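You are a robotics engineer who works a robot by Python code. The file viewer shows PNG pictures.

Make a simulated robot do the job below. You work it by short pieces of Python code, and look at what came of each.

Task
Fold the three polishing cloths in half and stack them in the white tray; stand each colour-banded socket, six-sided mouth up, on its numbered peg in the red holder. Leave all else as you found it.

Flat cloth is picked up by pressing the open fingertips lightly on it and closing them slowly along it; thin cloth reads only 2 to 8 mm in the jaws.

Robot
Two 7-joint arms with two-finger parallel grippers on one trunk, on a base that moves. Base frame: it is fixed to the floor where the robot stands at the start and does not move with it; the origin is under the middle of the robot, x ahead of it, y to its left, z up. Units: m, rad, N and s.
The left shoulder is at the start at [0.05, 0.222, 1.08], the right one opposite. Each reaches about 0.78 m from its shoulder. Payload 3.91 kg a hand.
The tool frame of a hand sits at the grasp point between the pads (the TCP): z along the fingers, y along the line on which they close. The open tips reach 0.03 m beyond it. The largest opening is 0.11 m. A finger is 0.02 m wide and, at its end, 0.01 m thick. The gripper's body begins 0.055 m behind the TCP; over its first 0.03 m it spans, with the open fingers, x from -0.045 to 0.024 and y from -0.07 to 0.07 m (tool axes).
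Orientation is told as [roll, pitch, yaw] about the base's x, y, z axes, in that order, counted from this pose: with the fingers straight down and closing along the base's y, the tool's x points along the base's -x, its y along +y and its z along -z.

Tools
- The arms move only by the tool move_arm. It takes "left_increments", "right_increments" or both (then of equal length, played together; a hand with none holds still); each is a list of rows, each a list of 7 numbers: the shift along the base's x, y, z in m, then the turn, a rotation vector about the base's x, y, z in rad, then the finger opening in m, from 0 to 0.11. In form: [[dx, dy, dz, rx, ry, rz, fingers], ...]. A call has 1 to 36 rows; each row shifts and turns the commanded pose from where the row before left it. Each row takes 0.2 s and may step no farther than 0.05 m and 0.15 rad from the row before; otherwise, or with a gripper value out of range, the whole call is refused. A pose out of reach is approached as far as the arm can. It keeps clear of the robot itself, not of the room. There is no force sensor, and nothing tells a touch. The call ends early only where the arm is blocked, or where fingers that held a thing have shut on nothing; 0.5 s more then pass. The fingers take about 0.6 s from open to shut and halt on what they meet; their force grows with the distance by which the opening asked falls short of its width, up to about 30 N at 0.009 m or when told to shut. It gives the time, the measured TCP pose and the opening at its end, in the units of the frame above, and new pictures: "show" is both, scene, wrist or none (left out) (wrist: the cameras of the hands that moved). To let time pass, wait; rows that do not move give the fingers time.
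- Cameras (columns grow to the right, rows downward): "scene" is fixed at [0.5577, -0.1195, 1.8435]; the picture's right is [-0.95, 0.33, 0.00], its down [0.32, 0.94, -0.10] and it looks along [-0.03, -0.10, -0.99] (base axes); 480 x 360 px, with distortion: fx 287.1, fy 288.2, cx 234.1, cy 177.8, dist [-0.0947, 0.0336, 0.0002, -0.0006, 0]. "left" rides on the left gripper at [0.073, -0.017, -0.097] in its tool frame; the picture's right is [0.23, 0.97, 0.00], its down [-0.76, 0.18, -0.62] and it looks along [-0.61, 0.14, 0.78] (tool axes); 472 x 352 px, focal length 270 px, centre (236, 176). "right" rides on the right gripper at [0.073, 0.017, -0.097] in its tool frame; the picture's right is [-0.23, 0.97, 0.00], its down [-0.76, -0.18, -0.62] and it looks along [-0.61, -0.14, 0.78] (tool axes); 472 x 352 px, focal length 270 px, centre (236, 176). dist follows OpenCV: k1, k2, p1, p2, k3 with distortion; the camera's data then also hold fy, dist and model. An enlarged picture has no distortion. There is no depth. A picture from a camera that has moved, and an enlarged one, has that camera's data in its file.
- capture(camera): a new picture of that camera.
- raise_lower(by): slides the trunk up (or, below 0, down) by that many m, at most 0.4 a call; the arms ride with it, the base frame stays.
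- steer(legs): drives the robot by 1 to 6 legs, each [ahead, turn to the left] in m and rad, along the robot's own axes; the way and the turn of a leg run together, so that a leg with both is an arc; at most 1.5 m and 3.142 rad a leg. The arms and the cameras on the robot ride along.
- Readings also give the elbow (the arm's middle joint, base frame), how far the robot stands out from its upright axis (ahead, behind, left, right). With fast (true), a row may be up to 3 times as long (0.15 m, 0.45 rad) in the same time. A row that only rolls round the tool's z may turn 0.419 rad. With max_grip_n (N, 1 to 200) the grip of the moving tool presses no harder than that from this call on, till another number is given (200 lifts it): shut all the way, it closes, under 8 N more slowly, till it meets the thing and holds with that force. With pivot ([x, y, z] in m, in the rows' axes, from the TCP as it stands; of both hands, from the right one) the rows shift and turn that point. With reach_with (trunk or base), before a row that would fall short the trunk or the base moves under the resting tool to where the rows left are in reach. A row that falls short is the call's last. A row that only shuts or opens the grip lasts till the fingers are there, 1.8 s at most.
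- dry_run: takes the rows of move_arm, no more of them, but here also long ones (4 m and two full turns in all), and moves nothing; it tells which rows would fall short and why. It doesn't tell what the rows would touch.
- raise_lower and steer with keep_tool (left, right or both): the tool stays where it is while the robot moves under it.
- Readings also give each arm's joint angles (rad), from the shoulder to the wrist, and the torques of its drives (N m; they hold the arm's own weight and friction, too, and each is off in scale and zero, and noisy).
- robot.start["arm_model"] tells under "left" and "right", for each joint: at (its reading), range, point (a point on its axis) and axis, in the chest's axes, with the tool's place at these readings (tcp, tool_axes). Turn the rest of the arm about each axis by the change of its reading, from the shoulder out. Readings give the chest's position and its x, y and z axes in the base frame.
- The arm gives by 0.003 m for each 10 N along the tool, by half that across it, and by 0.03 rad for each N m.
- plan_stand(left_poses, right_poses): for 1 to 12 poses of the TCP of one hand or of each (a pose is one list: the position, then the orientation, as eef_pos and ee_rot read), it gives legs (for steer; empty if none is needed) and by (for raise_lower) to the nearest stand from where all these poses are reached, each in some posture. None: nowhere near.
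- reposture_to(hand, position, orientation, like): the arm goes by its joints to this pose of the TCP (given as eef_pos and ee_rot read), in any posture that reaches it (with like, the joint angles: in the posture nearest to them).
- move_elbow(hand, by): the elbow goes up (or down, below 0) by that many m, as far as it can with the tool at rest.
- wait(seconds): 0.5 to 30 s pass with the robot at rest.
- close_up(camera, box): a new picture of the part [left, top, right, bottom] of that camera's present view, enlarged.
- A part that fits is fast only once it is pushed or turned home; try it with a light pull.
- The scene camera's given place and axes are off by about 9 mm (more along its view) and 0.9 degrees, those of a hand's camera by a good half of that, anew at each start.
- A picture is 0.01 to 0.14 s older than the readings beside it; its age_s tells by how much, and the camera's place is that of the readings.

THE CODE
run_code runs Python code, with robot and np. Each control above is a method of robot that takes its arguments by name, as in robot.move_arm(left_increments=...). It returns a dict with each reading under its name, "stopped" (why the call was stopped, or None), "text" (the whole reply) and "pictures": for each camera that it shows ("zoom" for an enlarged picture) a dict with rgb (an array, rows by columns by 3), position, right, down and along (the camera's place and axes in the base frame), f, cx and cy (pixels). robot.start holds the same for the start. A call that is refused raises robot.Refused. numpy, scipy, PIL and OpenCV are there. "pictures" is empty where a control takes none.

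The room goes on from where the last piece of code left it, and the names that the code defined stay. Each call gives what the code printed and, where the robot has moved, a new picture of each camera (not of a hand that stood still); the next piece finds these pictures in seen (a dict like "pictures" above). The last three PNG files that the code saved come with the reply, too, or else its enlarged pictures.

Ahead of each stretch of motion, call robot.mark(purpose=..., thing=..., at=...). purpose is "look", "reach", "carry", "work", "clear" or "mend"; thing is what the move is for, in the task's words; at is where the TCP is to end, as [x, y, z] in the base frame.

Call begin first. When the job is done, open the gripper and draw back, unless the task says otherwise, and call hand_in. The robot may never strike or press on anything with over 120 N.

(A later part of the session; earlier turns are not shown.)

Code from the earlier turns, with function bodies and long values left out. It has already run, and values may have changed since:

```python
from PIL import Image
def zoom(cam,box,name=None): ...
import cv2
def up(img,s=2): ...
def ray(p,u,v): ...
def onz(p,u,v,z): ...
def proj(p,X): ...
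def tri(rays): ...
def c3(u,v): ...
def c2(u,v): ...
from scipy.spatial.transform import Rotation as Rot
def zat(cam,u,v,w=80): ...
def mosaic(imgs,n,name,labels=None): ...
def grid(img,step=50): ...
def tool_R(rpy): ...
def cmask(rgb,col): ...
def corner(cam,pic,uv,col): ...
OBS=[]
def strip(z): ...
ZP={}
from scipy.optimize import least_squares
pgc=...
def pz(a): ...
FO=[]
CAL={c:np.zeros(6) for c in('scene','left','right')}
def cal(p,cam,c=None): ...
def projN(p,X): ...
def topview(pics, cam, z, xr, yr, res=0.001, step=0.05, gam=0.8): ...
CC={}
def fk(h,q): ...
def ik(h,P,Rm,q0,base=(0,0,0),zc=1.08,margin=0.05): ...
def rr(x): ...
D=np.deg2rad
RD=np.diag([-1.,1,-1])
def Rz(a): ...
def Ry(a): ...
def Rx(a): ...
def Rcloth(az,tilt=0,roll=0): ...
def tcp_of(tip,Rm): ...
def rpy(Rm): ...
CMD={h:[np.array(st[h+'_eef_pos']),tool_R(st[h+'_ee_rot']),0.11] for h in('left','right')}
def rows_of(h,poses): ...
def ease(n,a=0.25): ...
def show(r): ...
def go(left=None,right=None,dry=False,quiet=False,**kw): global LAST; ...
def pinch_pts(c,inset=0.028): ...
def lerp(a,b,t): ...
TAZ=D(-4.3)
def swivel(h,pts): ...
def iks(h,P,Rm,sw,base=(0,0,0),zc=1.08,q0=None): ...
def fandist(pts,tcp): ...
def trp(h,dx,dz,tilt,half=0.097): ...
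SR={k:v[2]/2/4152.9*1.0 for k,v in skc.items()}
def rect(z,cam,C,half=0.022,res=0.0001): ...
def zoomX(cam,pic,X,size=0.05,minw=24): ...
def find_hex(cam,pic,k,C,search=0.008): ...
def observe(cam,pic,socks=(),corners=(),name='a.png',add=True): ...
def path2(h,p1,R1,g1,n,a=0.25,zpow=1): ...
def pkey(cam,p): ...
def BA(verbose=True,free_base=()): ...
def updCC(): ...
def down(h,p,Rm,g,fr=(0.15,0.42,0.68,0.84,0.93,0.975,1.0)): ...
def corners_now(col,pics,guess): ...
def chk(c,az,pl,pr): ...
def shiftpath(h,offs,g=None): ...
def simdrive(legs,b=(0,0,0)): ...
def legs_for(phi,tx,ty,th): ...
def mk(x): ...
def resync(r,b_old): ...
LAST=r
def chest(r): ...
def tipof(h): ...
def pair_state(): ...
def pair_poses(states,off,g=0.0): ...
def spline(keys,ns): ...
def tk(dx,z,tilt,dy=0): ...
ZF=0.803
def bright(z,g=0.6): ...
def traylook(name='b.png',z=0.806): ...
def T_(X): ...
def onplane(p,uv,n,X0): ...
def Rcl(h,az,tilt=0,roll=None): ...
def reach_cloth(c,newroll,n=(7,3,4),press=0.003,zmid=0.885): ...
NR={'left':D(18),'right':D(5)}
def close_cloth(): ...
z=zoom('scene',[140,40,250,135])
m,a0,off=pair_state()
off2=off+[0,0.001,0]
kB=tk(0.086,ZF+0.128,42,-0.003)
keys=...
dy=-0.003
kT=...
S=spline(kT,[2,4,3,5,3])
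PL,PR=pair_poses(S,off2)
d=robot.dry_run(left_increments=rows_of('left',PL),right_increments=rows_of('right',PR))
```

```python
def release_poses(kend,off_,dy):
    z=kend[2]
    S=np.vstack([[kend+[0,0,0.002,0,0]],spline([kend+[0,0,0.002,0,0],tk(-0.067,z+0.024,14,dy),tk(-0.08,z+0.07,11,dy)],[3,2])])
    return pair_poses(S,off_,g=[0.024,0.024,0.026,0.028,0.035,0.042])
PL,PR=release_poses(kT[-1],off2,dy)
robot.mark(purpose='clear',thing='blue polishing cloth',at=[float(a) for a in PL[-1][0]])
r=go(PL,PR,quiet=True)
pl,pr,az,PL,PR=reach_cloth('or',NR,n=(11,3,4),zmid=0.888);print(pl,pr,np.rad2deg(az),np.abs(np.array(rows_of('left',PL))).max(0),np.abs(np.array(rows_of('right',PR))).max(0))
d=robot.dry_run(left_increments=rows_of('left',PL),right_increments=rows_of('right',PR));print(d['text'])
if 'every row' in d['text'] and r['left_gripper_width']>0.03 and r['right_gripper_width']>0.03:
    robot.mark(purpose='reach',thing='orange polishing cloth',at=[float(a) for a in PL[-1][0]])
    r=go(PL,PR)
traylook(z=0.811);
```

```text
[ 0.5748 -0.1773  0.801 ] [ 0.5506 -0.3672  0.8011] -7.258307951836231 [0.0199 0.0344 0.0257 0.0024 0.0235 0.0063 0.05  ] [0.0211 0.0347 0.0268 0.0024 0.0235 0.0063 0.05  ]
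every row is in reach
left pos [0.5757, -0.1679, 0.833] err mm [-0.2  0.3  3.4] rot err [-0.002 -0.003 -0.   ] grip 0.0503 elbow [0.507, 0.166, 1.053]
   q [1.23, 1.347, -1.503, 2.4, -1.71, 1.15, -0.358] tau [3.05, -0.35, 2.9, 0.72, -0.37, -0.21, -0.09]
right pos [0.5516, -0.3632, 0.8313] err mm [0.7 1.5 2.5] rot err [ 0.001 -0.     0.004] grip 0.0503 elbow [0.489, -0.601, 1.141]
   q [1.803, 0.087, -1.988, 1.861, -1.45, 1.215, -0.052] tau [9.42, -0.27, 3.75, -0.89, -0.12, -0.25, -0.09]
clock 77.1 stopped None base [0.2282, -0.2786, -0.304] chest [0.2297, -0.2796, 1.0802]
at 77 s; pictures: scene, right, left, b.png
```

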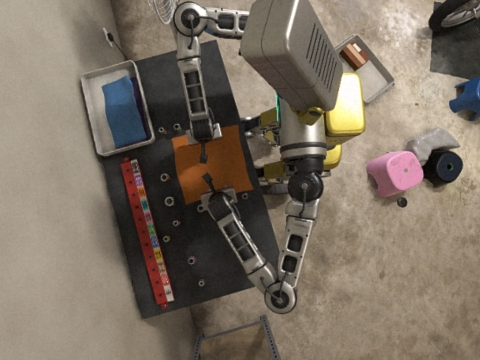

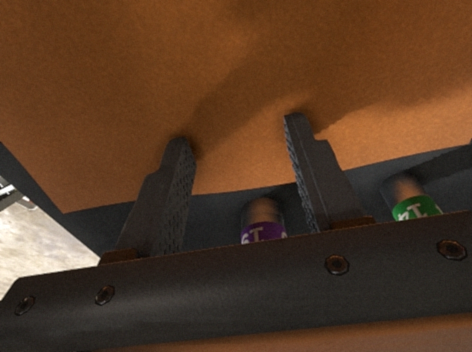

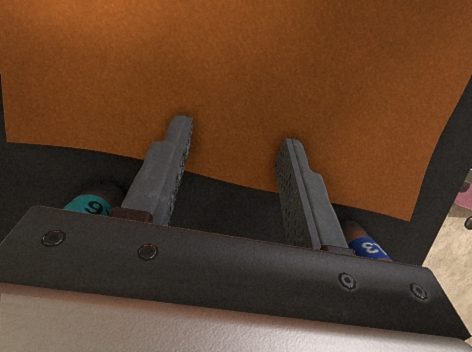

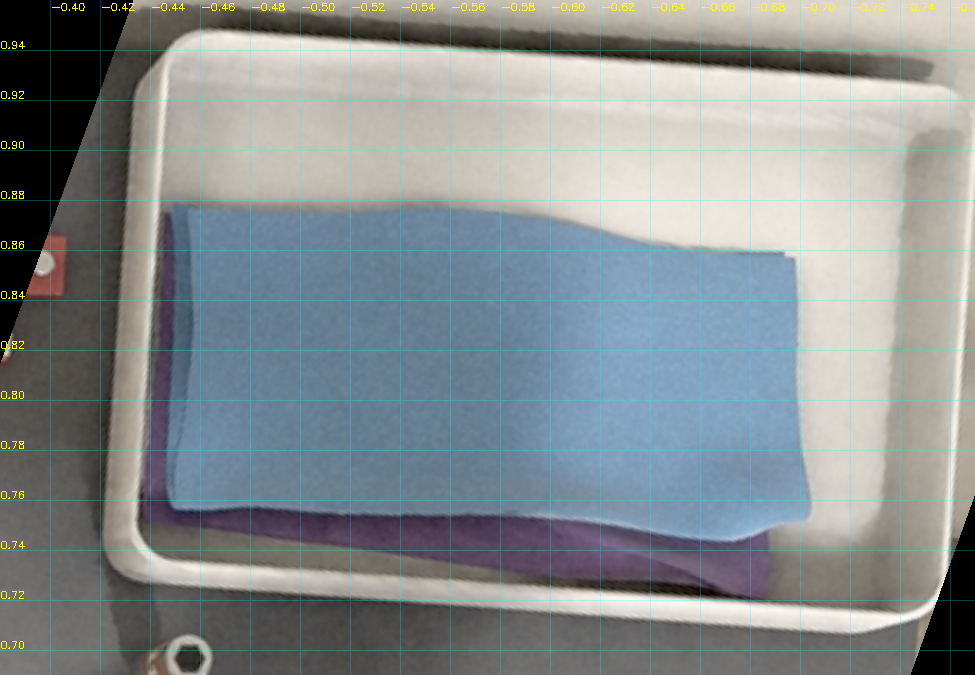

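```python
za=zoom('scene',[112,66,152,96]);zb2=zoom('scene',[118,120,158,150]);zc=zoom('scene',[95,68,135,98])
mosaic([bright(za,.6),bright(zb2,.6),bright(zc,.6)],2,'a.png')
```

```text
at 77 s; pictures: a.png
```

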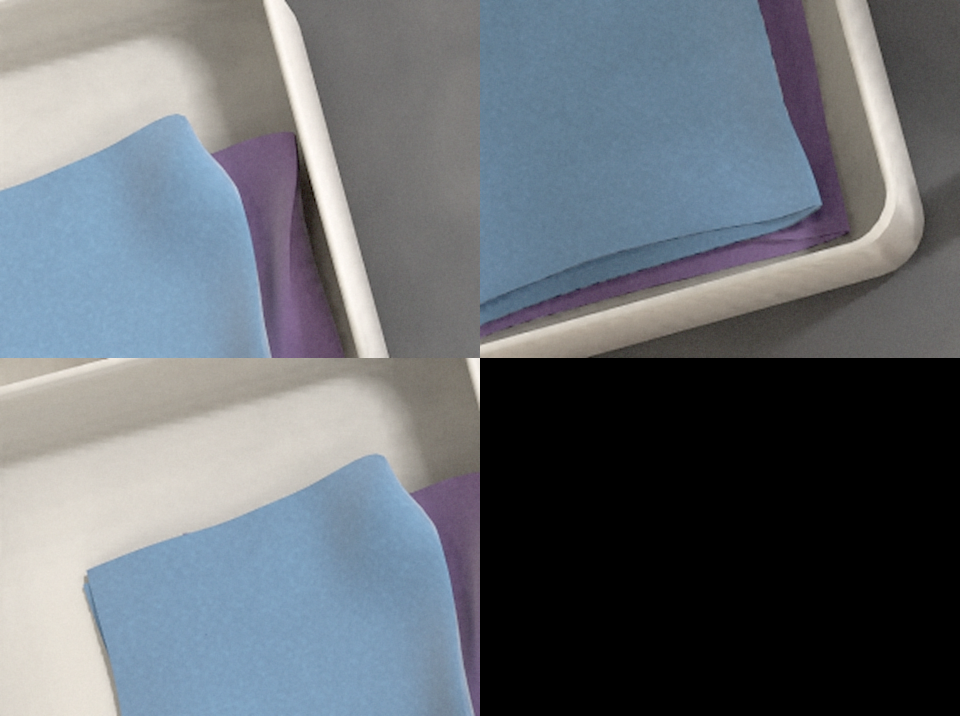

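```python
print(onz(cal(zc,'scene'),186,176,0.807))
robot.mark(purpose='work',thing='orange polishing cloth',at=[float(a) for a in CMD['left'][0]])
r=close_cloth()
z=zoom('scene',[160,115,265,215]);Image.fromarray(topview([z],'scene',0.801,(0.40,0.76),(-0.46,-0.10),res=0.0005,step=0.02)).save('a.png')
```

```text
[ 0.8231 -0.7003  0.807 ]
left pos [0.5756, -0.1685, 0.8329] err mm [-0.3 -0.3  2.1] rot err [-0.    -0.004 -0.003] grip 0.0024 elbow [0.508, 0.166, 1.052]
   q [1.23, 1.342, -1.501, 2.402, -1.71, 1.155, -0.356] tau [4.24, 0.34, 4.04, 1.42, -0.25, -0.13, 0.0]
right pos [0.5509, -0.3628, 0.8322] err mm [0.  1.9 2.2] rot err [0.003 0.002 0.004] grip 0.002 elbow [0.488, -0.602, 1.141]
   q [1.805, 0.091, -1.984, 1.862, -1.447, 1.216, -0.054] tau [10.33, 1.47, 3.1, -1.26, -0.44, 0.02, -0.06]
clock 80.7 stopped None base [0.2282, -0.2786, -0.304] chest [0.2298, -0.2794, 1.0798]
at 81 s; pictures: scene, right, left, a.png
```

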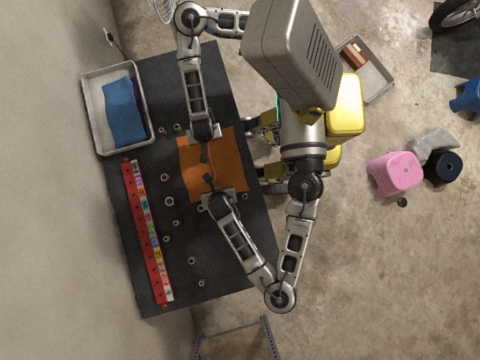

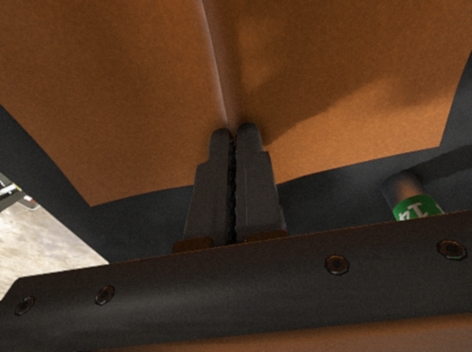

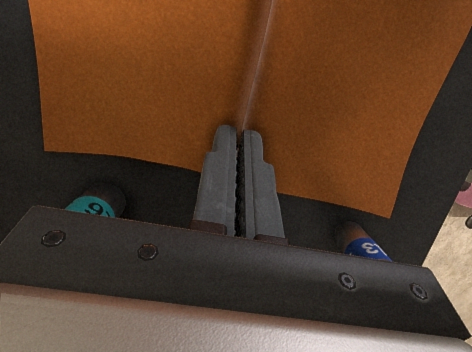

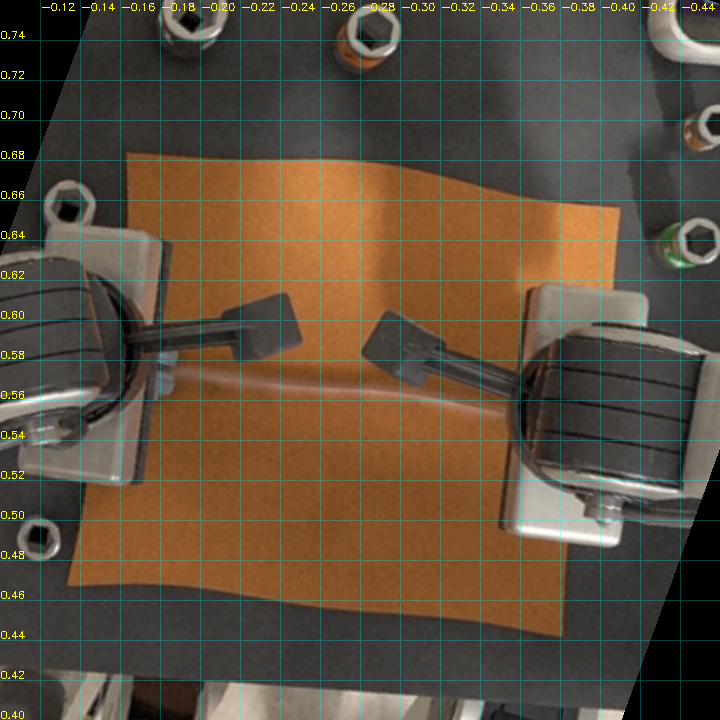

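```python
m,a0,off=pair_state();print(m,np.rad2deg(a0),off)
off2=off+[0,0.001,0];dy=-0.003
kB=tk(0.086,ZF+0.130,42,dy)
keys=[np.r_[m,a0,0],np.r_[m+[0,0,0.03],a0,0],np.r_[m+[0.002,0,0.135],a0,0],np.r_[m+[0.035,-0.03,0.18],a0,D(4)],tk(-0.06,0.978,20,0.075),tk(0.066,0.955,38,0.0),kB]
S=spline(keys,[3,5,4,6,6,3]);PL=[];PR=[]
for i,s_ in enumerate(S):
    a,b=pair_poses([s_],lerp(off,off2,min(1,(i+1)/12)));PL+=a;PR+=b
print(np.abs(np.array(rows_of('left',PL))).max(0),np.linalg.norm(np.array(rows_of('left',PL))[:,:3],axis=1).max())
d=robot.dry_run(left_increments=rows_of('left',PL),right_increments=rows_of('right',PR));print(d['text'])
if 'every row' in d['text']:
    robot.mark(purpose='carry',thing='orange polishing cloth',at=[float(a) for a in trp('left',-0.06,0.028,14)[0]])
    r=go(PL,PR)
    za=zoom('right',[0,0,300,224]);zb2=zoom('left',[172,0,472,224])
    mosaic([bright(za),bright(zb2)],2,'a.png');zoom('scene',[60,50,220,170],'b.png');
```

```text
[ 0.5627 -0.2723  0.8016] -7.25830795183622 [-0.      0.0957  0.0011]
[0.0312 0.0385 0.0244 0.0052 0.0592 0.0124 0.    ] 0.04952094723890511
every row is in reach
Traceback (most recent call last):
  File "code50", line 13, in <module>
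    r=go(PL,PR)
  File "code14", line 34, in go
    r=robot.move_arm(**a,**kw);LAST=r
Refused: row 16 steps farther than a row can; nothing moved
at 81 s; pictures: scene
```

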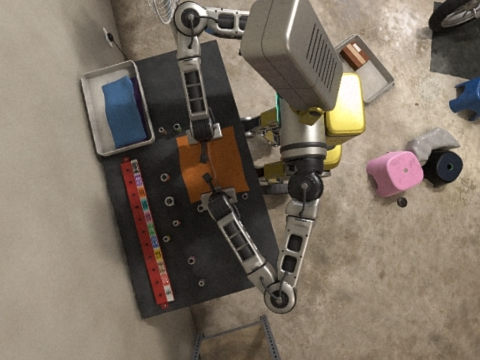

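```python
S=spline(keys,[3,5,4,8,6,3]);PL=[];PR=[]
for i,s_ in enumerate(S):
    a,b=pair_poses([s_],lerp(off,off2,min(1,(i+1)/12)));PL+=a;PR+=b
r=go(PL,PR)
za=zoom('right',[0,0,300,224]);zb2=zoom('left',[172,0,472,224])
mosaic([bright(za),bright(zb2)],2,'a.png');zoom('scene',[60,50,220,170],'b.png');
```

```text
left pos [0.8966, -0.4713, 0.9554] err mm [-0.1 -0.9  0.4] rot err [-0.002  0.008 -0.   ] grip 0.0024 elbow [0.634, -0.156, 1.082]
   q [1.573, 0.122, -1.531, 0.922, -2.072, 0.965, -0.518] tau [16.29, -0.12, 6.36, 0.13, -1.05, -0.13, 0.04]
right pos [0.8813, -0.6686, 0.9537] err mm [ 0.5  1.3 -0.2] rot err [0.004 0.001 0.001] grip 0.002 elbow [0.468, -0.658, 1.106]
   q [1.674, 0.295, -1.792, 0.731, -1.651, 0.827, -1.225] tau [17.63, 0.92, 3.77, -2.57, -0.51, -0.39, -0.06]
clock 86.9 stopped None base [0.2282, -0.2787, -0.304] chest [0.2306, -0.2796, 1.0806]
at 88 s; pictures: scene, right, left, a.png, b.png
```

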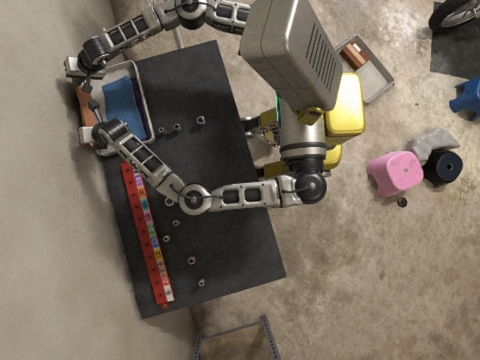

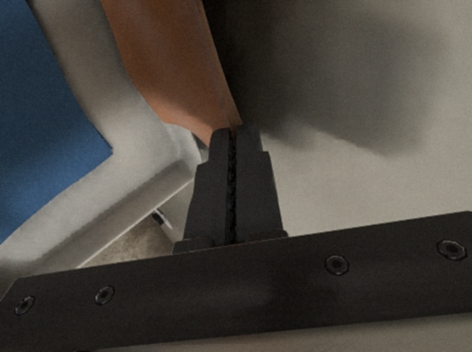

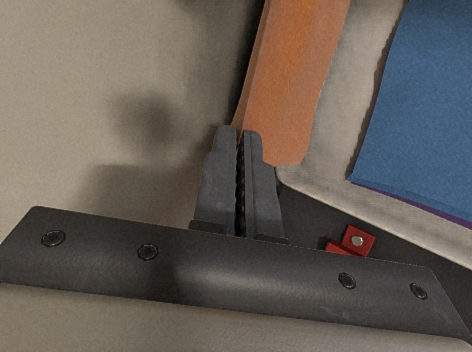

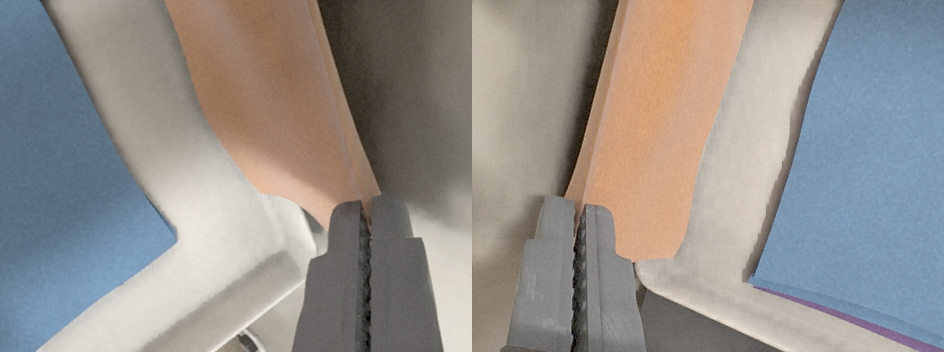

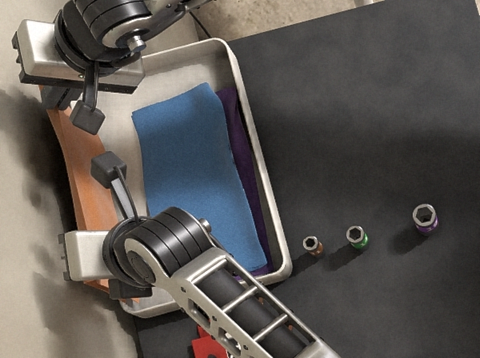

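```python
kT=[kB,tk(0.079,ZF+0.114,40,dy),tk(0.03,ZF+0.100,27,dy),tk(-0.002,ZF+0.082,20,dy),tk(-0.045,ZF+0.041,15,dy),tk(-0.060,ZF+0.027,14,dy)]
S=spline(kT,[2,4,3,5,3]);PL,PR=pair_poses(S,off2)
d=robot.dry_run(left_increments=rows_of('left',PL),right_increments=rows_of('right',PR));print(d['text'])
if 'every row' in d['text']:
    r=go(PL,PR)
    za=zoom('right',[160,0,420,200]);zb2=zoom('left',[40,0,300,200])
    mosaic([bright(za),bright(zb2)],2,'a.png');traylook(z=0.816);
```

```text
every row is in reach
left pos [0.7633, -0.4602, 0.8575] err mm [ 0.2  0.2 -0.9] rot err [0.001 0.001 0.001] grip 0.0024 elbow [0.637, -0.124, 1.038]
   q [1.422, 0.227, -1.499, 1.26, -1.852, 1.19, -0.326] tau [14.31, -1.05, 7.5, 0.89, -0.44, 0.12, 0.02]
right pos [0.749, -0.658, 0.8571] err mm [ 1.2  1.9 -0.5] rot err [-0.002 -0.005  0.004] grip 0.002 elbow [0.43, -0.709, 1.101]
   q [1.672, 0.508, -1.906, 1.169, -1.566, 1.155, -1.105] tau [16.01, 1.57, 4.42, -2.18, -0.6, 0.13, -0.09]
clock 91.5 stopped None base [0.2282, -0.2787, -0.304] chest [0.2306, -0.2796, 1.0803]
at 91 s; pictures: scene, right, left, a.png, b.png
```

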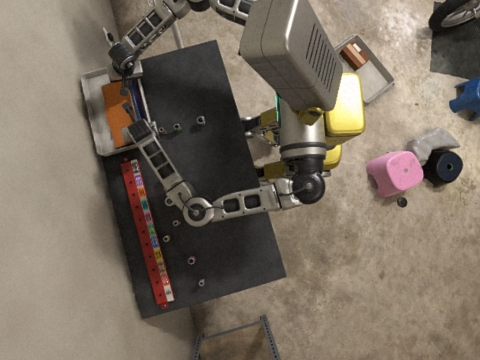

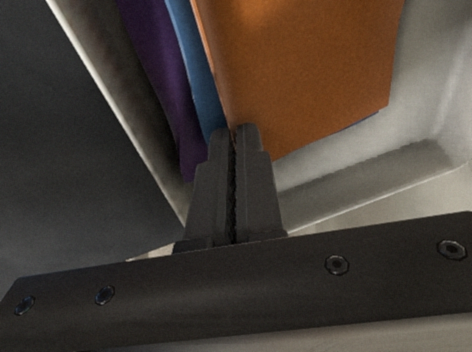

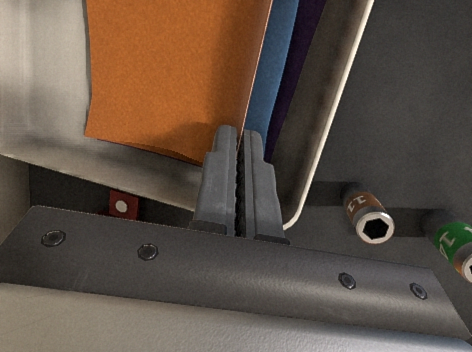

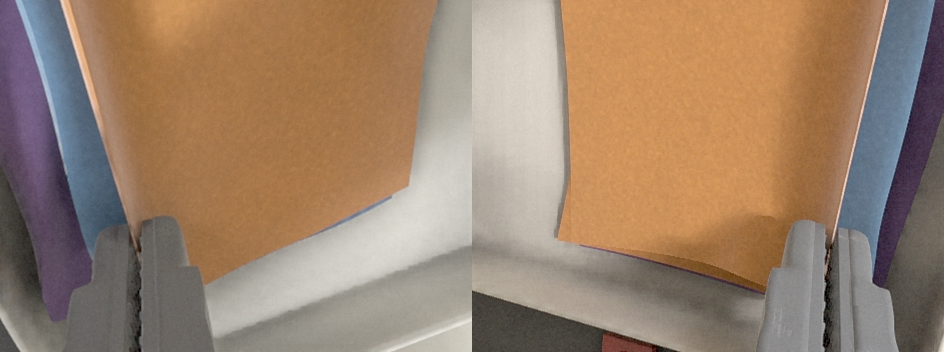

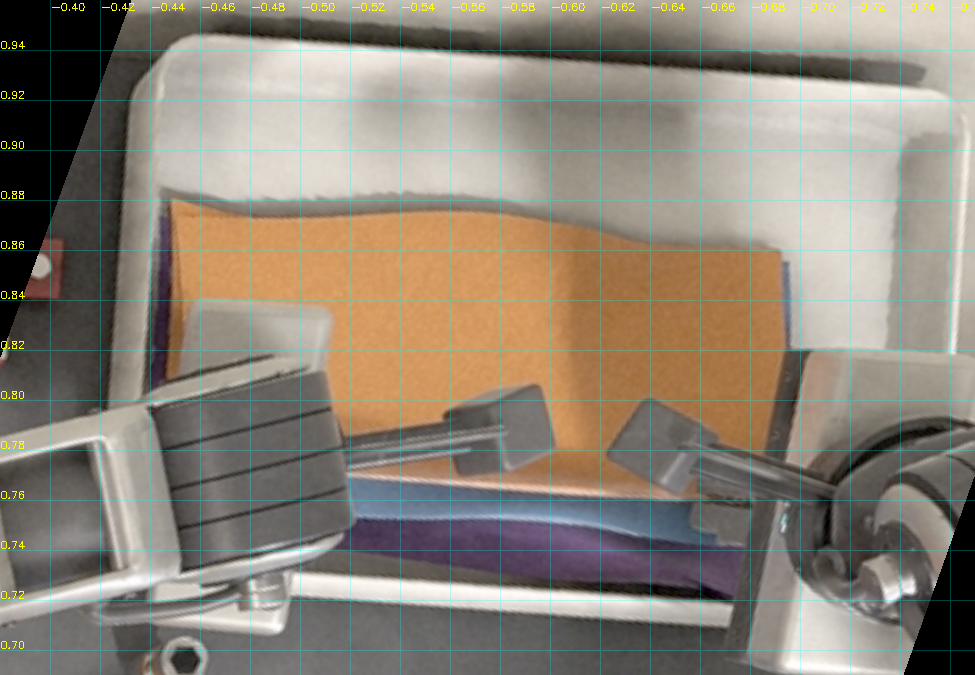

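```python
PEG={k:onz(cal(ZP[k],'scene'),*pz(pgc[k][0]),0.829) for k in pgc}
for k in pgc: OBS.append(('p%d'%k,'scene',strip(ZP[k]),pz(pgc[k][0])))
GO=0.0166;GD=0.014
def Rs(yaw,roll): return Rz(TAZ+D(yaw))@Rx(-D(roll))@Rz(np.pi/2)@RD
def tcpG(G,Rm): return np.array(G,float)-GO*Rm[:,2]
bs=chest(LAST)
# socket: (roll, yaw at pick, yaw at peg)
PLAN={11:(0,0,0),8:(-15,-30,-30),15:(0,0,0),10:(-12,-25,-25),12:(0,0,0),16:(0,0,0),21:(15,25,25),14:(0,0,0),13:(-24,50,-10),17:(10,15,15),19:(15,20,20)}
for k,(ro,y1,y2) in PLAN.items():
    out=[]
    for G,yw in((CC['s%d'%k]-[0,0,GD],y1),(np.r_[CC['s%d'%k][:2],0.915],y1),(np.r_[PEG[k][:2],0.915],y2),(np.r_[PEG[k][:2],0.848],y2)):
        Rm=Rs(yw,ro);q,e,pts,s_=iks('left',tcpG(G,Rm),Rm,D(0),bs);out.append('e%.3f q2 %.2f q4 %.2f q6 %.2f q7 %.2f'%(e,q[1],q[3],q[5],q[6]))
    print(k,' | '.join(out))
import itertools
ks=list(PLAN);Cst=np.array([[np.linalg.norm((PEG[a]-CC['s%d'%b])[:2])+0.002*abs(PLAN[a][0]-PLAN[b][0])+0.001*abs(PLAN[a][2]-PLAN[b][1]) for b in ks] for a in ks])
dp={(1,0):(0,[0])}
for mask in range(1,1<<11):
    for i in range(11):
        if (mask,i) in dp:
            c,p=dp[mask,i]
            for j in range(11):
                if not mask>>j&1:
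                    k2_=(mask|1<<j,j);v=(c+Cst[i,j],p+[j])
                    if k2_ not in dp or v[0]<dp[k2_][0]:dp[k2_]=v
for c,p in sorted(dp[(2047,i)] for i in range(1,11))[:4]: print(round(c,2),[ks[i] for i in p])
for p in([0.45,-0.63,1.0],[0.48,-0.66,1.0]):
    q,e,pts,_=iks('right',p,Rcl('right',TAZ,0,0),D(20),bs);print(np.round(q,2),e,pts[3],fandist(pts,np.array(p)))
```

```text
11 e0.000 q2 0.10 q4 1.23 q6 1.51 q7 -0.22 | e0.000 q2 0.10 q4 1.23 q6 1.64 q7 -0.22 | e0.000 q2 0.89 q4 0.84 q6 1.64 q7 -1.39 | e0.000 q2 0.89 q4 0.85 q6 1.53 q7 -1.38
8 e0.000 q2 1.50 q4 1.81 q6 1.49 q7 -1.61 | e0.000 q2 1.57 q4 1.81 q6 1.66 q7 -1.65 | e0.000 q2 1.04 q4 0.96 q6 1.53 q7 -1.95 | e0.000 q2 1.04 q4 0.96 q6 1.42 q7 -1.92
15 e0.000 q2 1.39 q4 1.70 q6 1.51 q7 -1.04 | e0.000 q2 1.39 q4 1.70 q6 1.64 q7 -1.04 | e0.000 q2 0.61 q4 0.97 q6 1.64 q7 -0.98 | e0.000 q2 0.62 q4 0.98 q6 1.53 q7 -0.98
10 e0.000 q2 1.01 q4 1.81 q6 1.62 q7 -0.98 | e0.000 q2 1.01 q4 1.81 q6 1.74 q7 -1.00 | e0.000 q2 0.98 q4 0.98 q6 1.59 q7 -1.78 | e0.000 q2 0.98 q4 0.99 q6 1.48 q7 -1.76
12 e0.000 q2 1.04 q4 1.49 q6 1.51 q7 -0.90 | e0.000 q2 1.04 q4 1.49 q6 1.64 q7 -0.90 | e0.000 q2 0.84 q4 0.93 q6 1.64 q7 -1.26 | e0.000 q2 0.85 q4 0.93 q6 1.53 q7 -1.26
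16 e0.000 q2 1.18 q4 2.15 q6 1.51 q7 -0.38 | e0.000 q2 1.18 q4 2.15 q6 1.63 q7 -0.38 | e0.000 q2 0.50 q4 0.92 q6 1.64 q7 -0.93 | e0.000 q2 0.51 q4 0.92 q6 1.53 q7 -0.92
21 e0.000 q2 1.04 q4 1.82 q6 1.24 q7 -0.13 | e0.000 q2 1.04 q4 1.83 q6 1.36 q7 -0.12 | e0.000 q2 0.33 q4 0.91 q6 1.38 q7 -0.33 | e0.000 q2 0.33 q4 0.91 q6 1.27 q7 -0.34
14 e0.000 q2 0.15 q4 1.48 q6 1.51 q7 -0.01 | e0.000 q2 0.15 q4 1.48 q6 1.64 q7 -0.01 | e0.000 q2 0.71 q4 0.99 q6 1.64 q7 -1.06 | e0.000 q2 0.71 q4 1.00 q6 1.53 q7 -1.06
13 e0.000 q2 1.07 q4 2.45 q6 1.75 q7 0.94 | e0.000 q2 1.07 q4 2.47 q6 1.85 q7 0.98 | e0.000 q2 0.69 q4 1.10 q6 1.79 q7 -1.16 | e0.000 q2 0.68 q4 1.09 q6 1.69 q7 -1.12
17 e0.000 q2 0.73 q4 1.69 q6 1.33 q7 -0.13 | e0.000 q2 0.73 q4 1.69 q6 1.46 q7 -0.13 | e0.000 q2 0.51 q4 0.98 q6 1.49 q7 -0.61 | e0.000 q2 0.51 q4 0.98 q6 1.38 q7 -0.62
19 e0.000 q2 0.28 q4 1.99 q6 1.31 q7 0.76 | e0.000 q2 0.28 q4 2.00 q6 1.43 q7 0.74 | e0.000 q2 0.46 q4 1.00 q6 1.39 q7 -0.46 | e0.000 q2 0.46 q4 1.00 q6 1.28 q7 -0.48
2.26 [11, 15, 16, 21, 19, 17, 14, 12, 13, 10, 8]
2.35 [11, 15, 16, 21, 19, 17, 14, 12, 10, 8, 13]
2.37 [11, 13, 10, 8, 15, 16, 21, 19, 17, 14, 12]
2.38 [11, 12, 13, 10, 8, 15, 16, 21, 19, 17, 14]
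[ 2.81  1.07 -2.55  2.25 -1.07  1.44 -0.93] 2.959171858039623e-13 [ 0.1992 -0.7701  1.2194] 0.1593610906237502
[ 2.7   1.05 -2.51  2.09 -1.1   1.45 -1.03] 5.887361634809041e-09 [ 0.2152 -0.772   1.2163] 0.11876760482946659
at 91 s; pictures: none, as the robot has not moved
```

```python
def pathG(h,keys,ns,start=None):
    # keys: (tcp, R, opening); a smooth path through them
    p0,R0_,g0=start or CMD[h]
    K=[np.r_[p0,0,0,0,g0]]+[np.r_[p,Rot.from_matrix(Rm@R0_.T).as_rotvec(),g] for p,Rm,g in keys]
    return [(s_[:3],Rot.from_rotvec(s_[3:6]).as_matrix()@R0_,float(np.clip(s_[6],0,0.11))) for s_ in spline(K,ns)]
def lim(h,P):
    A=np.array(rows_of(h,P));return round(np.linalg.norm(A[:,:3],axis=1).max(),4),round(np.linalg.norm(A[:,3:6],axis=1).max(),3),len(P)
k0=kT[-1]+[0,0,0.002,0,0]
L0_,R0p=pair_poses([k0,tk(-0.067,k0[2]+0.022,14,dy),tk(-0.082,k0[2]+0.062,11,dy)],off2,g=[0.024,0.026,0.032])
R11=Rs(0,0);G11=CC['s11']-[0,0,GD]
PL=[L0_[0]]+pathG('left',[L0_[1],L0_[2],(tcpG(G11+[0.008,-0.003,0.062],Rs(0,5)),Rs(0,5),0.034),(tcpG(G11+[0,0,0.05],R11),R11,0.034)],[3,2,6,4],start=L0_[0])
Rp=Rcl('right',TAZ,0,0)
PR=[R0p[0]]+pathG('right',[R0p[1],R0p[2],(np.array([0.58,-0.652,0.985]),Rcl('right',TAZ,D(3),D(3)),0.045),(np.array([0.47,-0.65,1.0]),Rp,0.05)],[3,2,5,5],start=R0p[0])
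print(lim('left',PL),lim('right',PR))
d=robot.dry_run(left_increments=rows_of('left',PL),right_increments=rows_of('right',PR));print(d['text'])
if 'every row' in d['text']:
    robot.mark(purpose='clear',thing='orange polishing cloth',at=[float(a) for a in PL[-1][0]])
    r=go(PL,PR)
    traylook(z=0.816);
```

```text
(np.float64(0.0237), np.float64(0.063), 16) (np.float64(0.0377), np.float64(0.033), 16)
every row is in reach
left pos [0.6916, -0.4418, 0.8992] err mm [ 0.1  0.8 -1.3] rot err [ 0.003 -0.002  0.001] grip 0.0323 elbow [0.632, -0.16, 1.075]
   q [1.55, 0.105, -1.506, 1.239, -1.613, 1.625, -0.209] tau [14.46, -1.49, 7.74, 0.61, -0.23, 0.0, 0.04]
right pos [0.4705, -0.6483, 0.9996] err mm [ 0.5  1.7 -0.4] rot err [-0.003 -0.005 -0.   ] grip 0.049 elbow [0.228, -0.798, 1.141]
   q [2.15, 1.227, -1.815, 2.152, -1.25, 1.717, -0.873] tau [7.93, -4.66, 4.96, -1.99, 0.06, 0.08, -0.07]
clock 95.1 stopped None base [0.2282, -0.2787, -0.304] chest [0.2306, -0.2796, 1.0798]
at 95 s; pictures: scene, right, left, b.png
```

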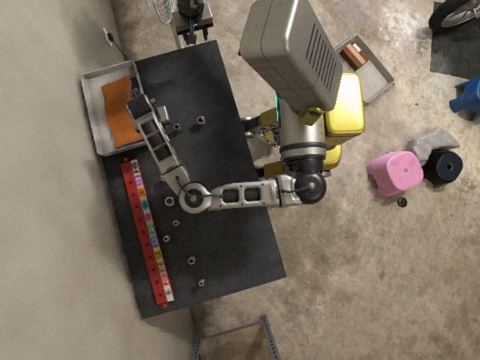

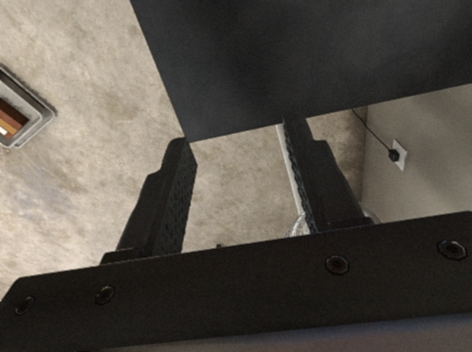

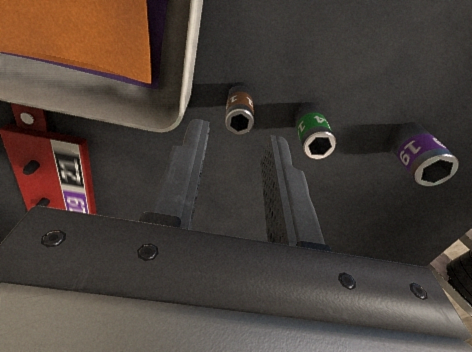

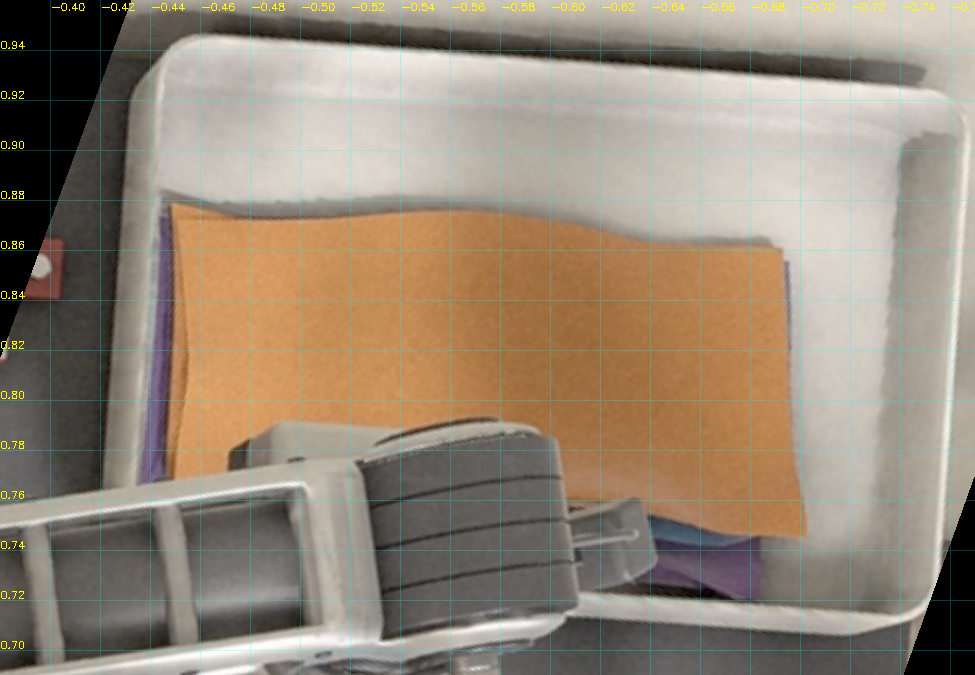

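```python
new=observe('left',seen['left'],(11,14,19),(),'a.png')
zp21=zoomX('left',seen['left'],PEG[21]-[0,0,0.007],0.04)
P=np.array(LAST['left_eef_pos']);Rm=tool_R(LAST['left_ee_rot']);g=LAST['left_gripper_width']/2
ims=[grid(bright(zp21,.5))];ZF3=[]
for sy in(-1,1):
    z=zoomX('left',seen['left'],P+Rm@np.array([0,sy*g,0.028]),0.03);ZF3.append((z,P,Rm,sy*g));im=bright(z,.5)
    for x in(-.0094,.0094): cv2.circle(im,tuple(proj(cal(z,'left'),P+Rm@np.array([x,sy*(g+.0005),0.0289])).round().astype(int)),4,(0,255,0),1)
    ims.append(grid(im))
zw=zoomX('right',seen['right'],onz(cal(seen['right'],'right'),400,154,0.35),0.2);ims.append(grid(zw['rgb']))
mosaic(ims,2,'b.png')
print([np.round(proj(cal(zp21,'left'),np.r_[PEG[21][:2],z]),0) for z in(0.829,0.814)])
for uv in[(362,135),(365,190)]: X=onz(cal(seen['right'],'right'),*uv,0.0);print('wall foot',X,T_(X))
```

```text
left 11 score 1.05 11.4 [-0.8  0.2  0. ]
left 14 score 1.16 14.0 [-0.8  0.   0. ]
left 19 score 1.10 19.4 [-0.8  0.   0. ]
[array([171., 213.]), array([252., 132.])]
wall foot [ 0.8672 -1.3477  0.    ] [ 104. -774. -798.]
wall foot [ 0.8749 -1.7045  0.    ] [  138. -1129.  -798.]
at 95 s; pictures: a.png, b.png
```

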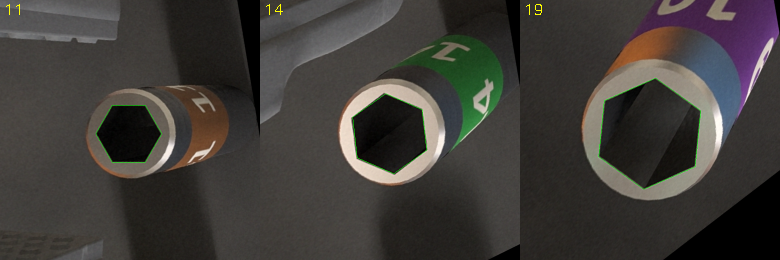

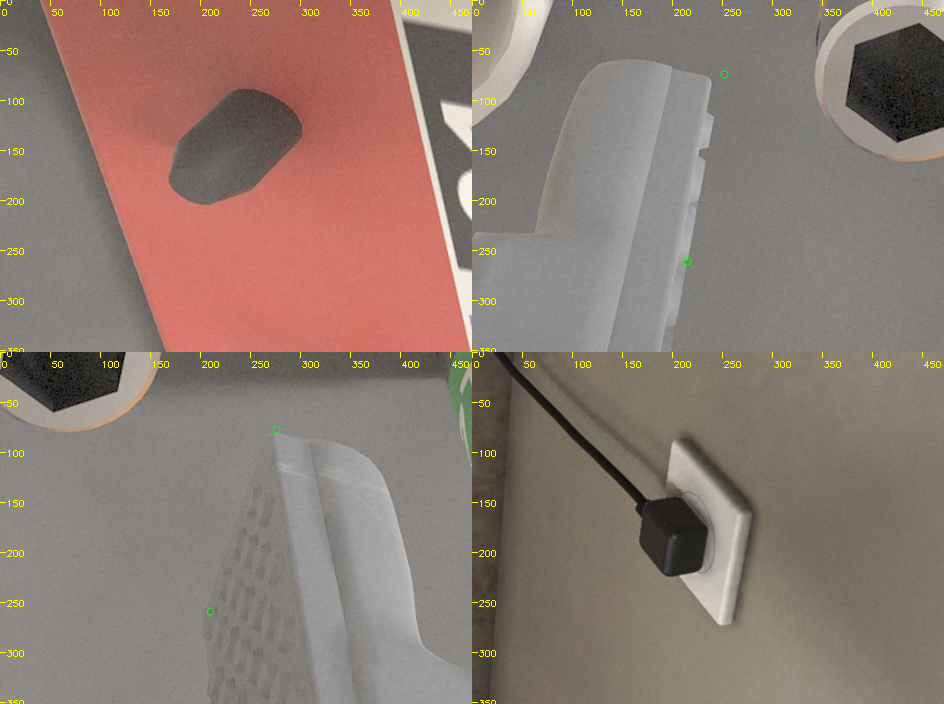

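```python
from scipy.spatial import ConvexHull
def peg_contour(z,cam,X):
    rgb=cv2.GaussianBlur(z['rgb'],(0,0),1.0).astype(np.float32)
    red=(rgb[...,0]-rgb[...,1])/(rgb[...,0]+rgb[...,1]+8)
    q=cal(z,cam);c=proj(q,X);pxmm=z['f']/((X-q['position'])@q['along'])*0.001
    yy,xx=np.mgrid[:red.shape[0],:red.shape[1]];d=np.hypot(xx-c[0],yy-c[1])
    ch=rgb[...,0]-rgb[...,1]
    bg=np.percentile(red[d<11*pxmm],75)
    m=((red<0.55*bg)&(d<12*pxmm)).astype(np.uint8)
    m=cv2.morphologyEx(m,cv2.MORPH_OPEN,np.ones((3,3),np.uint8))
    n,l,s,ce=cv2.connectedComponentsWithStats(m)
    if n<2:return None
    sc_=[np.sum((l==i)&(d<4*pxmm)) for i in range(1,n)];i=1+int(np.argmax(sc_))
    cs=cv2.findContours((l==i).astype(np.uint8),cv2.RETR_EXTERNAL,cv2.CHAIN_APPROX_NONE)[0]
    C=max(cs,key=len)[:,0,:].astype(float);return C[::max(1,len(C)//80)],pxmm
TH=np.linspace(0,2*np.pi,40,endpoint=False);CIR=np.c_[np.cos(TH),np.sin(TH),0*TH]
def hull_dist(q,pts3,C):
    u,v,_=projN(q,pts3);H=ConvexHull(np.c_[u,v]);return (C@H.equations[:,:2].T+H.equations[:,2]).max(1),np.c_[u,v][H.vertices]
def peg_pts(x,y,z0,sh):
    r,rt,h,hc=sh;b=np.array([x,y,z0]);return np.vstack([b+r*CIR,b+[0,0,h-hc]+r*CIR,b+[0,0,h]+rt*CIR])
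views=[(cal(zp21,'left'),)+peg_contour(zp21,'left',PEG[21]-[0,0,0.009]),(cal(ZP[21],'scene'),)+peg_contour(ZP[21],'scene',PEG[21]-[0,0,0.008])]
def f(x):
    return np.concatenate([hull_dist(q,peg_pts(x[0]+(x[7] if i else 0),x[1]+(x[8] if i else 0),x[2],x[3:7]),C)[0]/pm for i,(q,C,pm) in enumerate(views)]+[x[7:9]*1e3])
s=least_squares(f,[*PEG[21][:2],0.813,0.0041,0.0026,0.012,0.003,0,0],x_scale=0.001,loss='soft_l1',f_scale=0.2);print(s.x,np.std(s.fun))
SH=s.x[3:7]
ims=[]
for i,((q,C,pm),z) in enumerate(zip(views,(zp21,ZP[21]))):
    im=bright(z,.5).copy();x=s.x;hv=hull_dist(q,peg_pts(x[0]+(x[7] if i else 0),x[1]+(x[8] if i else 0),x[2],SH),C)[1];cv2.polylines(im,[hv.round().astype(np.int32)],True,(0,255,0),1);ims.append(im)
mosaic(ims,2,'a.png')
```

```text
[ 0.8578 -0.3554  0.813   0.004   0.0025  0.0127  0.0039  0.0017  0.0002] 0.19903783004884953
at 95 s; pictures: a.png
```

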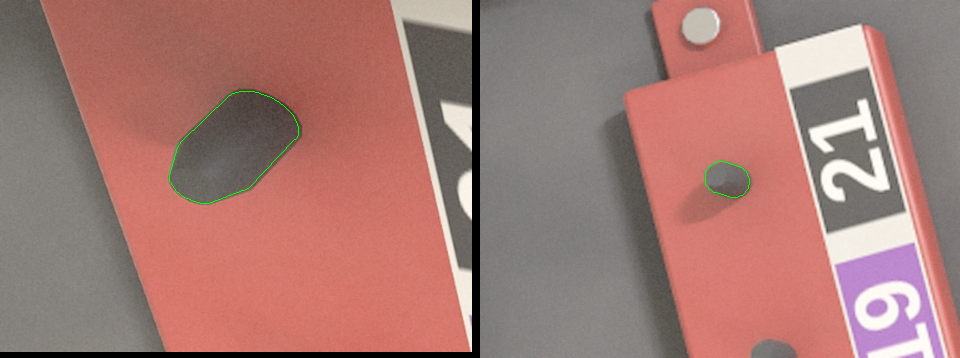

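```python
SH=np.array([0.0041,0.0026,0.0128,0.0039]);PM=0.006;ZB=0.813
def find_peg(cam,z,k):
    X0=np.r_[PEG[k][:2],ZB+PM];pc=peg_contour(z,cam,X0)
    if pc is None:return None
    C,pm=pc;q=cal(z,cam)
    s=least_squares(lambda x:hull_dist(q,peg_pts(x[0],x[1],ZB,SH),C)[0]/pm,X0[:2],x_scale=0.001,loss='cauchy',f_scale=0.2)
    X=np.r_[s.x,ZB+PM];im=bright(z,.5).copy();hv=hull_dist(q,peg_pts(*s.x,ZB,SH),C)[1];cv2.polylines(im,[hv.round().astype(np.int32)],True,(0,255,0),1)
    return dict(X=X,uv=proj(q,X),z=strip(z),inl=np.mean(np.abs(s.fun)<0.35),im=cv2.resize(im,None,fx=.55,fy=.55,interpolation=cv2.INTER_AREA))
OBS[:]=[o for o in OBS if not(o[0][0]=='p' and o[0][1]!='u')]
for k in pgc:
    f_=find_peg('scene',ZP[k],k);OBS.append(('p%d'%k,'scene',f_['z'],f_['uv']));print(k,f_['X'],round(f_['inl'],2))
f_=find_peg('left',zp21,21);OBS.append(('p21','left',f_['z'],f_['uv']))
for (z,P,Rm,y),uv in zip(ZF3,[(238,77),(274,82)]): FO.append(('left',strip(z),P,Rm,1,y,np.array(uv,float)))
ORDER=[21,19,17,16,15,14,13,12,11,10,8]
def BA(verbose=True):
    global ZB,ZS_
    names=sorted({o[0] for o in OBS if not(o[0][0]=='p' and o[0][1]!='u')});nn=len(names)
    keys=sorted({pkey(o[1],o[2]) for o in OBS if o[1]!='scene'});nk=len(keys);ki={k:i for i,k in enumerate(keys)}
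    fk_=sorted({pkey(o[0],o[1]) for o in FO});nf=len(fk_)
    alln=names+['p%d'%k for k in ORDER]
    x0=np.r_[CAL['scene'],CAL['left'],CAL['right'],0.801,0.848,0.0095,0.029,PEG[21][:2],ZB+PM,(PEG[8]-PEG[21])[:2]/10,np.full(nf,0.0007),np.zeros(6*nk),np.ravel([CC[n][:2] for n in names])]
    pre=[]
    for n,cam,p,uv in OBS:
        U,_,Vt=np.linalg.svd(np.c_[p['right'],p['down'],p['along']]);pre.append((alln.index(n),('scene','left','right').index(cam),ki.get(pkey(cam,p),-1),np.array(p['position']),U@Vt,(uv-[p['cx'],p['cy']])/p['f'],n[:2] in('or','bl','pu')))
    I,Ci,Ki,Pp,Rp_,UV,isc=[np.array([a[j] for a in pre]) for j in range(7)]
    sig=np.where(Ci==0,0.0003,np.where(isc,0.002,0.001))[:,None];iss=np.array([n[0]=='s' for n in names])
    def pts(x):
        XY=x[27+nf+6*nk:].reshape(-1,2)
        return np.vstack([np.c_[XY,np.where(iss,x[19],x[18])],x[22:25]+np.arange(11)[:,None]*np.r_[x[25:27],0]])
    def res(x):
        C=x[:18].reshape(3,6);hw,tz=x[20:22];po=x[27:27+nf];E=np.vstack([x[27+nf:27+nf+6*nk].reshape(-1,6),np.zeros(6)]);X=pts(x)
        r=[x[:3]/0.006,x[3:6]/0.011,x[6:9]/0.003,x[9:12]/0.006,x[12:15]/0.003,x[15:18]/0.006,[(hw-.01)/.001,(tz-.029)/.003,(x[18]+tz-0.8312)/0.0008],(po-.0009)/.0006,(E[:-1]/([.0005]*3+[.0015]*3)).ravel()]
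        c=C[Ci]+E[Ki];v=np.einsum('nji,nj->ni',Rp_,X[I]-Pp)-c[:,:3];v=Rot.from_rotvec(-c[:,3:]).apply(v)
        r.append(((v[:,:2]/v[:,2:]-UV)/sig).ravel())
        for h,p,P,Rm,sx,y,uv in FO:
            r.append((proj(cal(p,h,C[1 if h=='left' else 2]),P+Rm@np.array([sx*hw,y+np.sign(y)*po[fk_.index(pkey(h,p))],tz]))-uv)/p['f']/0.0025)
        return np.concatenate(r)
    s=least_squares(res,x0,x_scale=0.001,loss='soft_l1',f_scale=2,max_nfev=30);x=s.x
    sd=np.sqrt(np.diag(np.linalg.inv(s.jac.T@s.jac)))
    CAL.update({'scene':x[:6],'left':x[6:12],'right':x[12:18]});X=pts(x)
    for n,p in zip(alln,X):
        if n in names: CC[n]=p
        else: PEG[int(n[1:])]=p
    ZB=x[24]-PM;ZS_=x[19]
    print('cost',round(2*s.cost,1),len(s.fun)-len(x),'left',CAL['left'],sd[6:12]);print('zcloth,zsock,hw,tz',x[18:22],'peg0',x[22:25],sd[22:25],'step',x[25:27],'po',x[27:27+nf])
    if verbose: print({n:np.round(CC[n],4).tolist() for n in names if n[0]=='s'})
BA()
```

```text
21 [ 0.8595 -0.3549  0.819 ] 0.73
19 [ 0.8629 -0.3091  0.819 ] 0.75
17 [ 0.8662 -0.2632  0.819 ] 0.68
16 [ 0.8697 -0.2174  0.819 ] 0.77
15 [ 0.8731 -0.1716  0.819 ] 0.95
14 [ 0.8766 -0.1257  0.819 ] 0.99
13 [ 0.88   -0.0797  0.819 ] 0.82
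12 [ 0.8834 -0.0339  0.819 ] 0.93
11 [0.8868 0.0123 0.819 ] 0.8
10 [0.8903 0.0581 0.819 ] 0.93
8 [0.8937 0.1042 0.819 ] 0.94
cost 90.2 116 left [ 0.0012 -0.0024 -0.0077 -0.0022 -0.0113 -0.0077] [0.0004 0.0012 0.0014 0.0034 0.002  0.0016]
zcloth,zsock,hw,tz [0.8014 0.848  0.0094 0.0293] peg0 [ 0.859  -0.3552  0.8189] [0.0006 0.0005 0.0018] step [0.0034 0.0459] po [0.0006 0.0008 0.001  0.0005 0.0008]
{'s10': [0.7505, -0.115, 0.848], 's11': [0.691, -0.4425, 0.848], 's12': [0.8006, -0.0762, 0.848], 's13': [0.4934, -0.1184, 0.848], 's14': [0.6354, -0.4342, 0.848], 's15': [0.7444, 0.0245, 0.848], 's16': [0.6524, -0.1329, 0.848], 's17': [0.7357, -0.2781, 0.848], 's19': [0.547, -0.4278, 0.848], 's21': [0.7462, -0.193, 0.848], 's8': [0.7371, 0.1082, 0.848]}
at 95 s; pictures: none, as the robot has not moved
```

```python
def gpos(k): return np.r_[CC['s%d'%k][:2],ZS_-GD]
def opn(k): return round(2*SR[k]+0.016,4)
def tool(r,h='left'): return np.array(r[h+'_eef_pos']),tool_R(r[h+'_ee_rot'])
HELD={}
def measure_held(k,r,name='a.png',guess=None):
    pic=robot.capture(camera='left')['pictures']['left'];P,Rm=tool(r)
    g=P+GO*Rm[:,2]+[0,0,GD] if guess is None else guess
    f=find_hex('left',pic,k,g,search=0.005)
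    print('held',k,'score %.2f'%f['score'],'af',f['af'],'top in tool',np.round(1000*Rm.T@(f['X']-P),1),'off nominal',np.round(1000*(f['X']-g),1))
    return f,P,Rm,pic
k=11;Rm=Rs(0,0);tp=tcpG(gpos(k),Rm)
PL=pathG('left',[(tp+[0,0,0.025],Rm,opn(k)),(tp,Rm,opn(k))],[2,3])+[(tp,Rm,0.0)]
robot.mark(purpose='reach',thing='socket 11',at=[float(a) for a in tp])
r=go(PL,max_grip_n=14)
f,P,Rm_,pic=measure_held(k,r,guess=CC['s11'])
mosaic([f['im'],bright(zoom('left',[170,90,310,230]))],2,'a.png')
```

```text
left pos [0.6915, -0.442, 0.8494] err mm [ 0.5  0.5 -1.2] rot err [ 0.003 -0.002  0.001] grip 0.0173 elbow [0.631, -0.161, 1.05]
   q [1.47, 0.103, -1.557, 1.229, -1.669, 1.543, -0.215] tau [14.52, -1.87, 7.59, 0.91, -0.18, -0.13, -0.01]
right pos [0.4708, -0.6484, 0.9997] err mm [ 0.8  1.6 -0.3] rot err [-0.003 -0.004 -0.   ] grip 0.049 elbow [0.229, -0.798, 1.141]
   q [2.15, 1.223, -1.815, 2.15, -1.25, 1.717, -0.873] tau [7.85, -4.01, 5.02, -1.73, 0.01, -0.01, -0.08]
clock 97.7 stopped None base [0.2282, -0.2787, -0.304] chest [0.2306, -0.2795, 1.0798]
held 11 score 0.95 af 11.0 top in tool [ 1.2 -0.5  1.4] off nominal [ 0.9 -0.6  0. ]
at 98 s; pictures: scene, left, a.png
```

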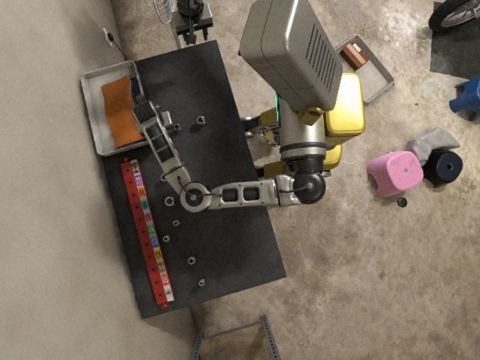

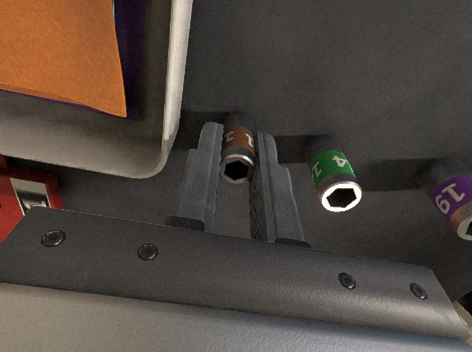

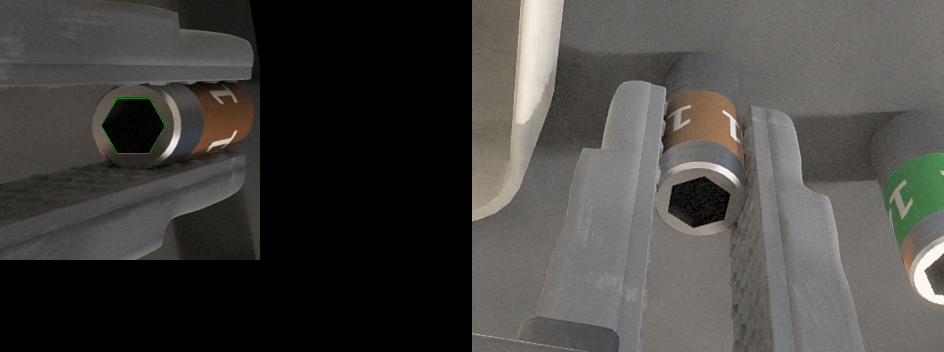

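```python
HS=0.0495;LIFT=0.0145
def note_held(k,f,P,Rm):
    HELD.update(k=k,top=Rm.T@(f['X']-P),bot=Rm.T@(f['X']-[0,0,HS]-P))
note_held(11,f,P,Rm_)
def carry(k,gap=0.024,zc=0.876):
    ro,y1,y2=PLAN[k];R2=Rs(y2,ro);p0,R1,_=CMD['left']
    hov=np.r_[PEG[k][:2],ZB+SH[2]+gap]-R2@HELD['bot'];top=np.r_[PEG[k][:2],zc]-R2@HELD['bot']
    dist=np.linalg.norm((hov-p0)[:2]);dyaw=y2-y1
    def at(t,z): return (np.r_[lerp(p0,hov,t)[:2],z],Rs(y1+dyaw*t,ro),0.0)
    t1=min(0.3,0.012/dist);t2=1-min(0.3,0.014/dist)
    n=max(3,int(np.ceil(dist*(t2-t1)/0.031)),int(abs(dyaw)/5.5))
    PL=pathG('left',[at(0,p0[2]+0.035),at(t1,top[2]-0.006),at((t1+t2)/2,top[2]+0.004),at(t2,top[2]-0.002),at(1,hov[2])],[2,2,(n+1)//2,(n+1)//2,3])
    return PL,hov
def align(k,r,name='a.png',extra=()):
    P,Rm=tool(r);f,P,Rm,pic=measure_held(k,r,guess=P+Rm@HELD['top'])
    ims=[f['im']];res={}
    for j in (k,)+tuple(extra):
        z=zoomX('left',pic,PEG[j],0.04)
        if z is None: continue
        g=find_peg('left',z,j)
        if g is None: continue
        print('peg',j,'inl %.2f'%g['inl'],'off map',np.round(1000*(g['X']-PEG[j]),1));ims.append(g['im']);res[j]=g
    ims.append(cv2.resize(bright(zoom('left',[150,40,330,220])),None,fx=.7,fy=.7,interpolation=cv2.INTER_AREA))
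    mosaic(ims,len(ims),name)
    bot=P+Rm@HELD['bot']+(f['X']-(P+Rm@HELD['top']))
    print('bottom',bot,'to seen peg',np.round(1000*(res[k]['X']-bot),1) if k in res else None,'to map peg',np.round(1000*(PEG[k]-bot),1))
    return bot,res
PL,hov=carry(11);print(lim('left',PL))
d=robot.dry_run(left_increments=rows_of('left',PL));print(d['text'])
if 'every row' in d['text']:
    robot.mark(purpose='carry',thing='socket 11',at=[float(a) for a in hov-[0,0,0.037]])
    r=go(PL);bot,res=align(11,r,extra=(12,))
```

```text
(np.float64(0.0366), np.float64(0.0), 23)
every row is in reach
left pos [0.8862, 0.0138, 0.8996] err mm [-0.1  0.6 -1. ] rot err [0.003 0.003 0.002] grip 0.0167 elbow [0.603, 0.066, 1.076]
   q [1.553, 0.888, -1.482, 0.841, -1.632, 1.625, -1.391] tau [13.04, -0.94, 6.25, 1.02, -0.09, -0.16, 0.05]
right pos [0.4709, -0.6484, 0.9996] err mm [ 0.9  1.6 -0.4] rot err [-0.003 -0.004 -0.   ] grip 0.049 elbow [0.229, -0.798, 1.14]
   q [2.152, 1.223, -1.813, 2.147, -1.244, 1.721, -0.873] tau [7.95, -4.11, 5.0, -1.61, -0.01, 0.0, -0.07]
clock 102.8 stopped None base [0.2282, -0.2787, -0.304] chest [0.2306, -0.2796, 1.078]
held 11 score 0.89 af 11.4 top in tool [ 1.  -0.4  1.4] off nominal [-0.   0.2  0. ]
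peg 11 inl 0.93 off map [-0.1 -0.7  0. ]
peg 12 inl 1.00 off map [-0.  -0.6  0. ]
bottom [0.8863 0.0128 0.8487] to seen peg [  0.2  -1.7 -29.8] to map peg [  0.3  -1.  -29.8]
at 103 s; pictures: scene, left, a.png
```

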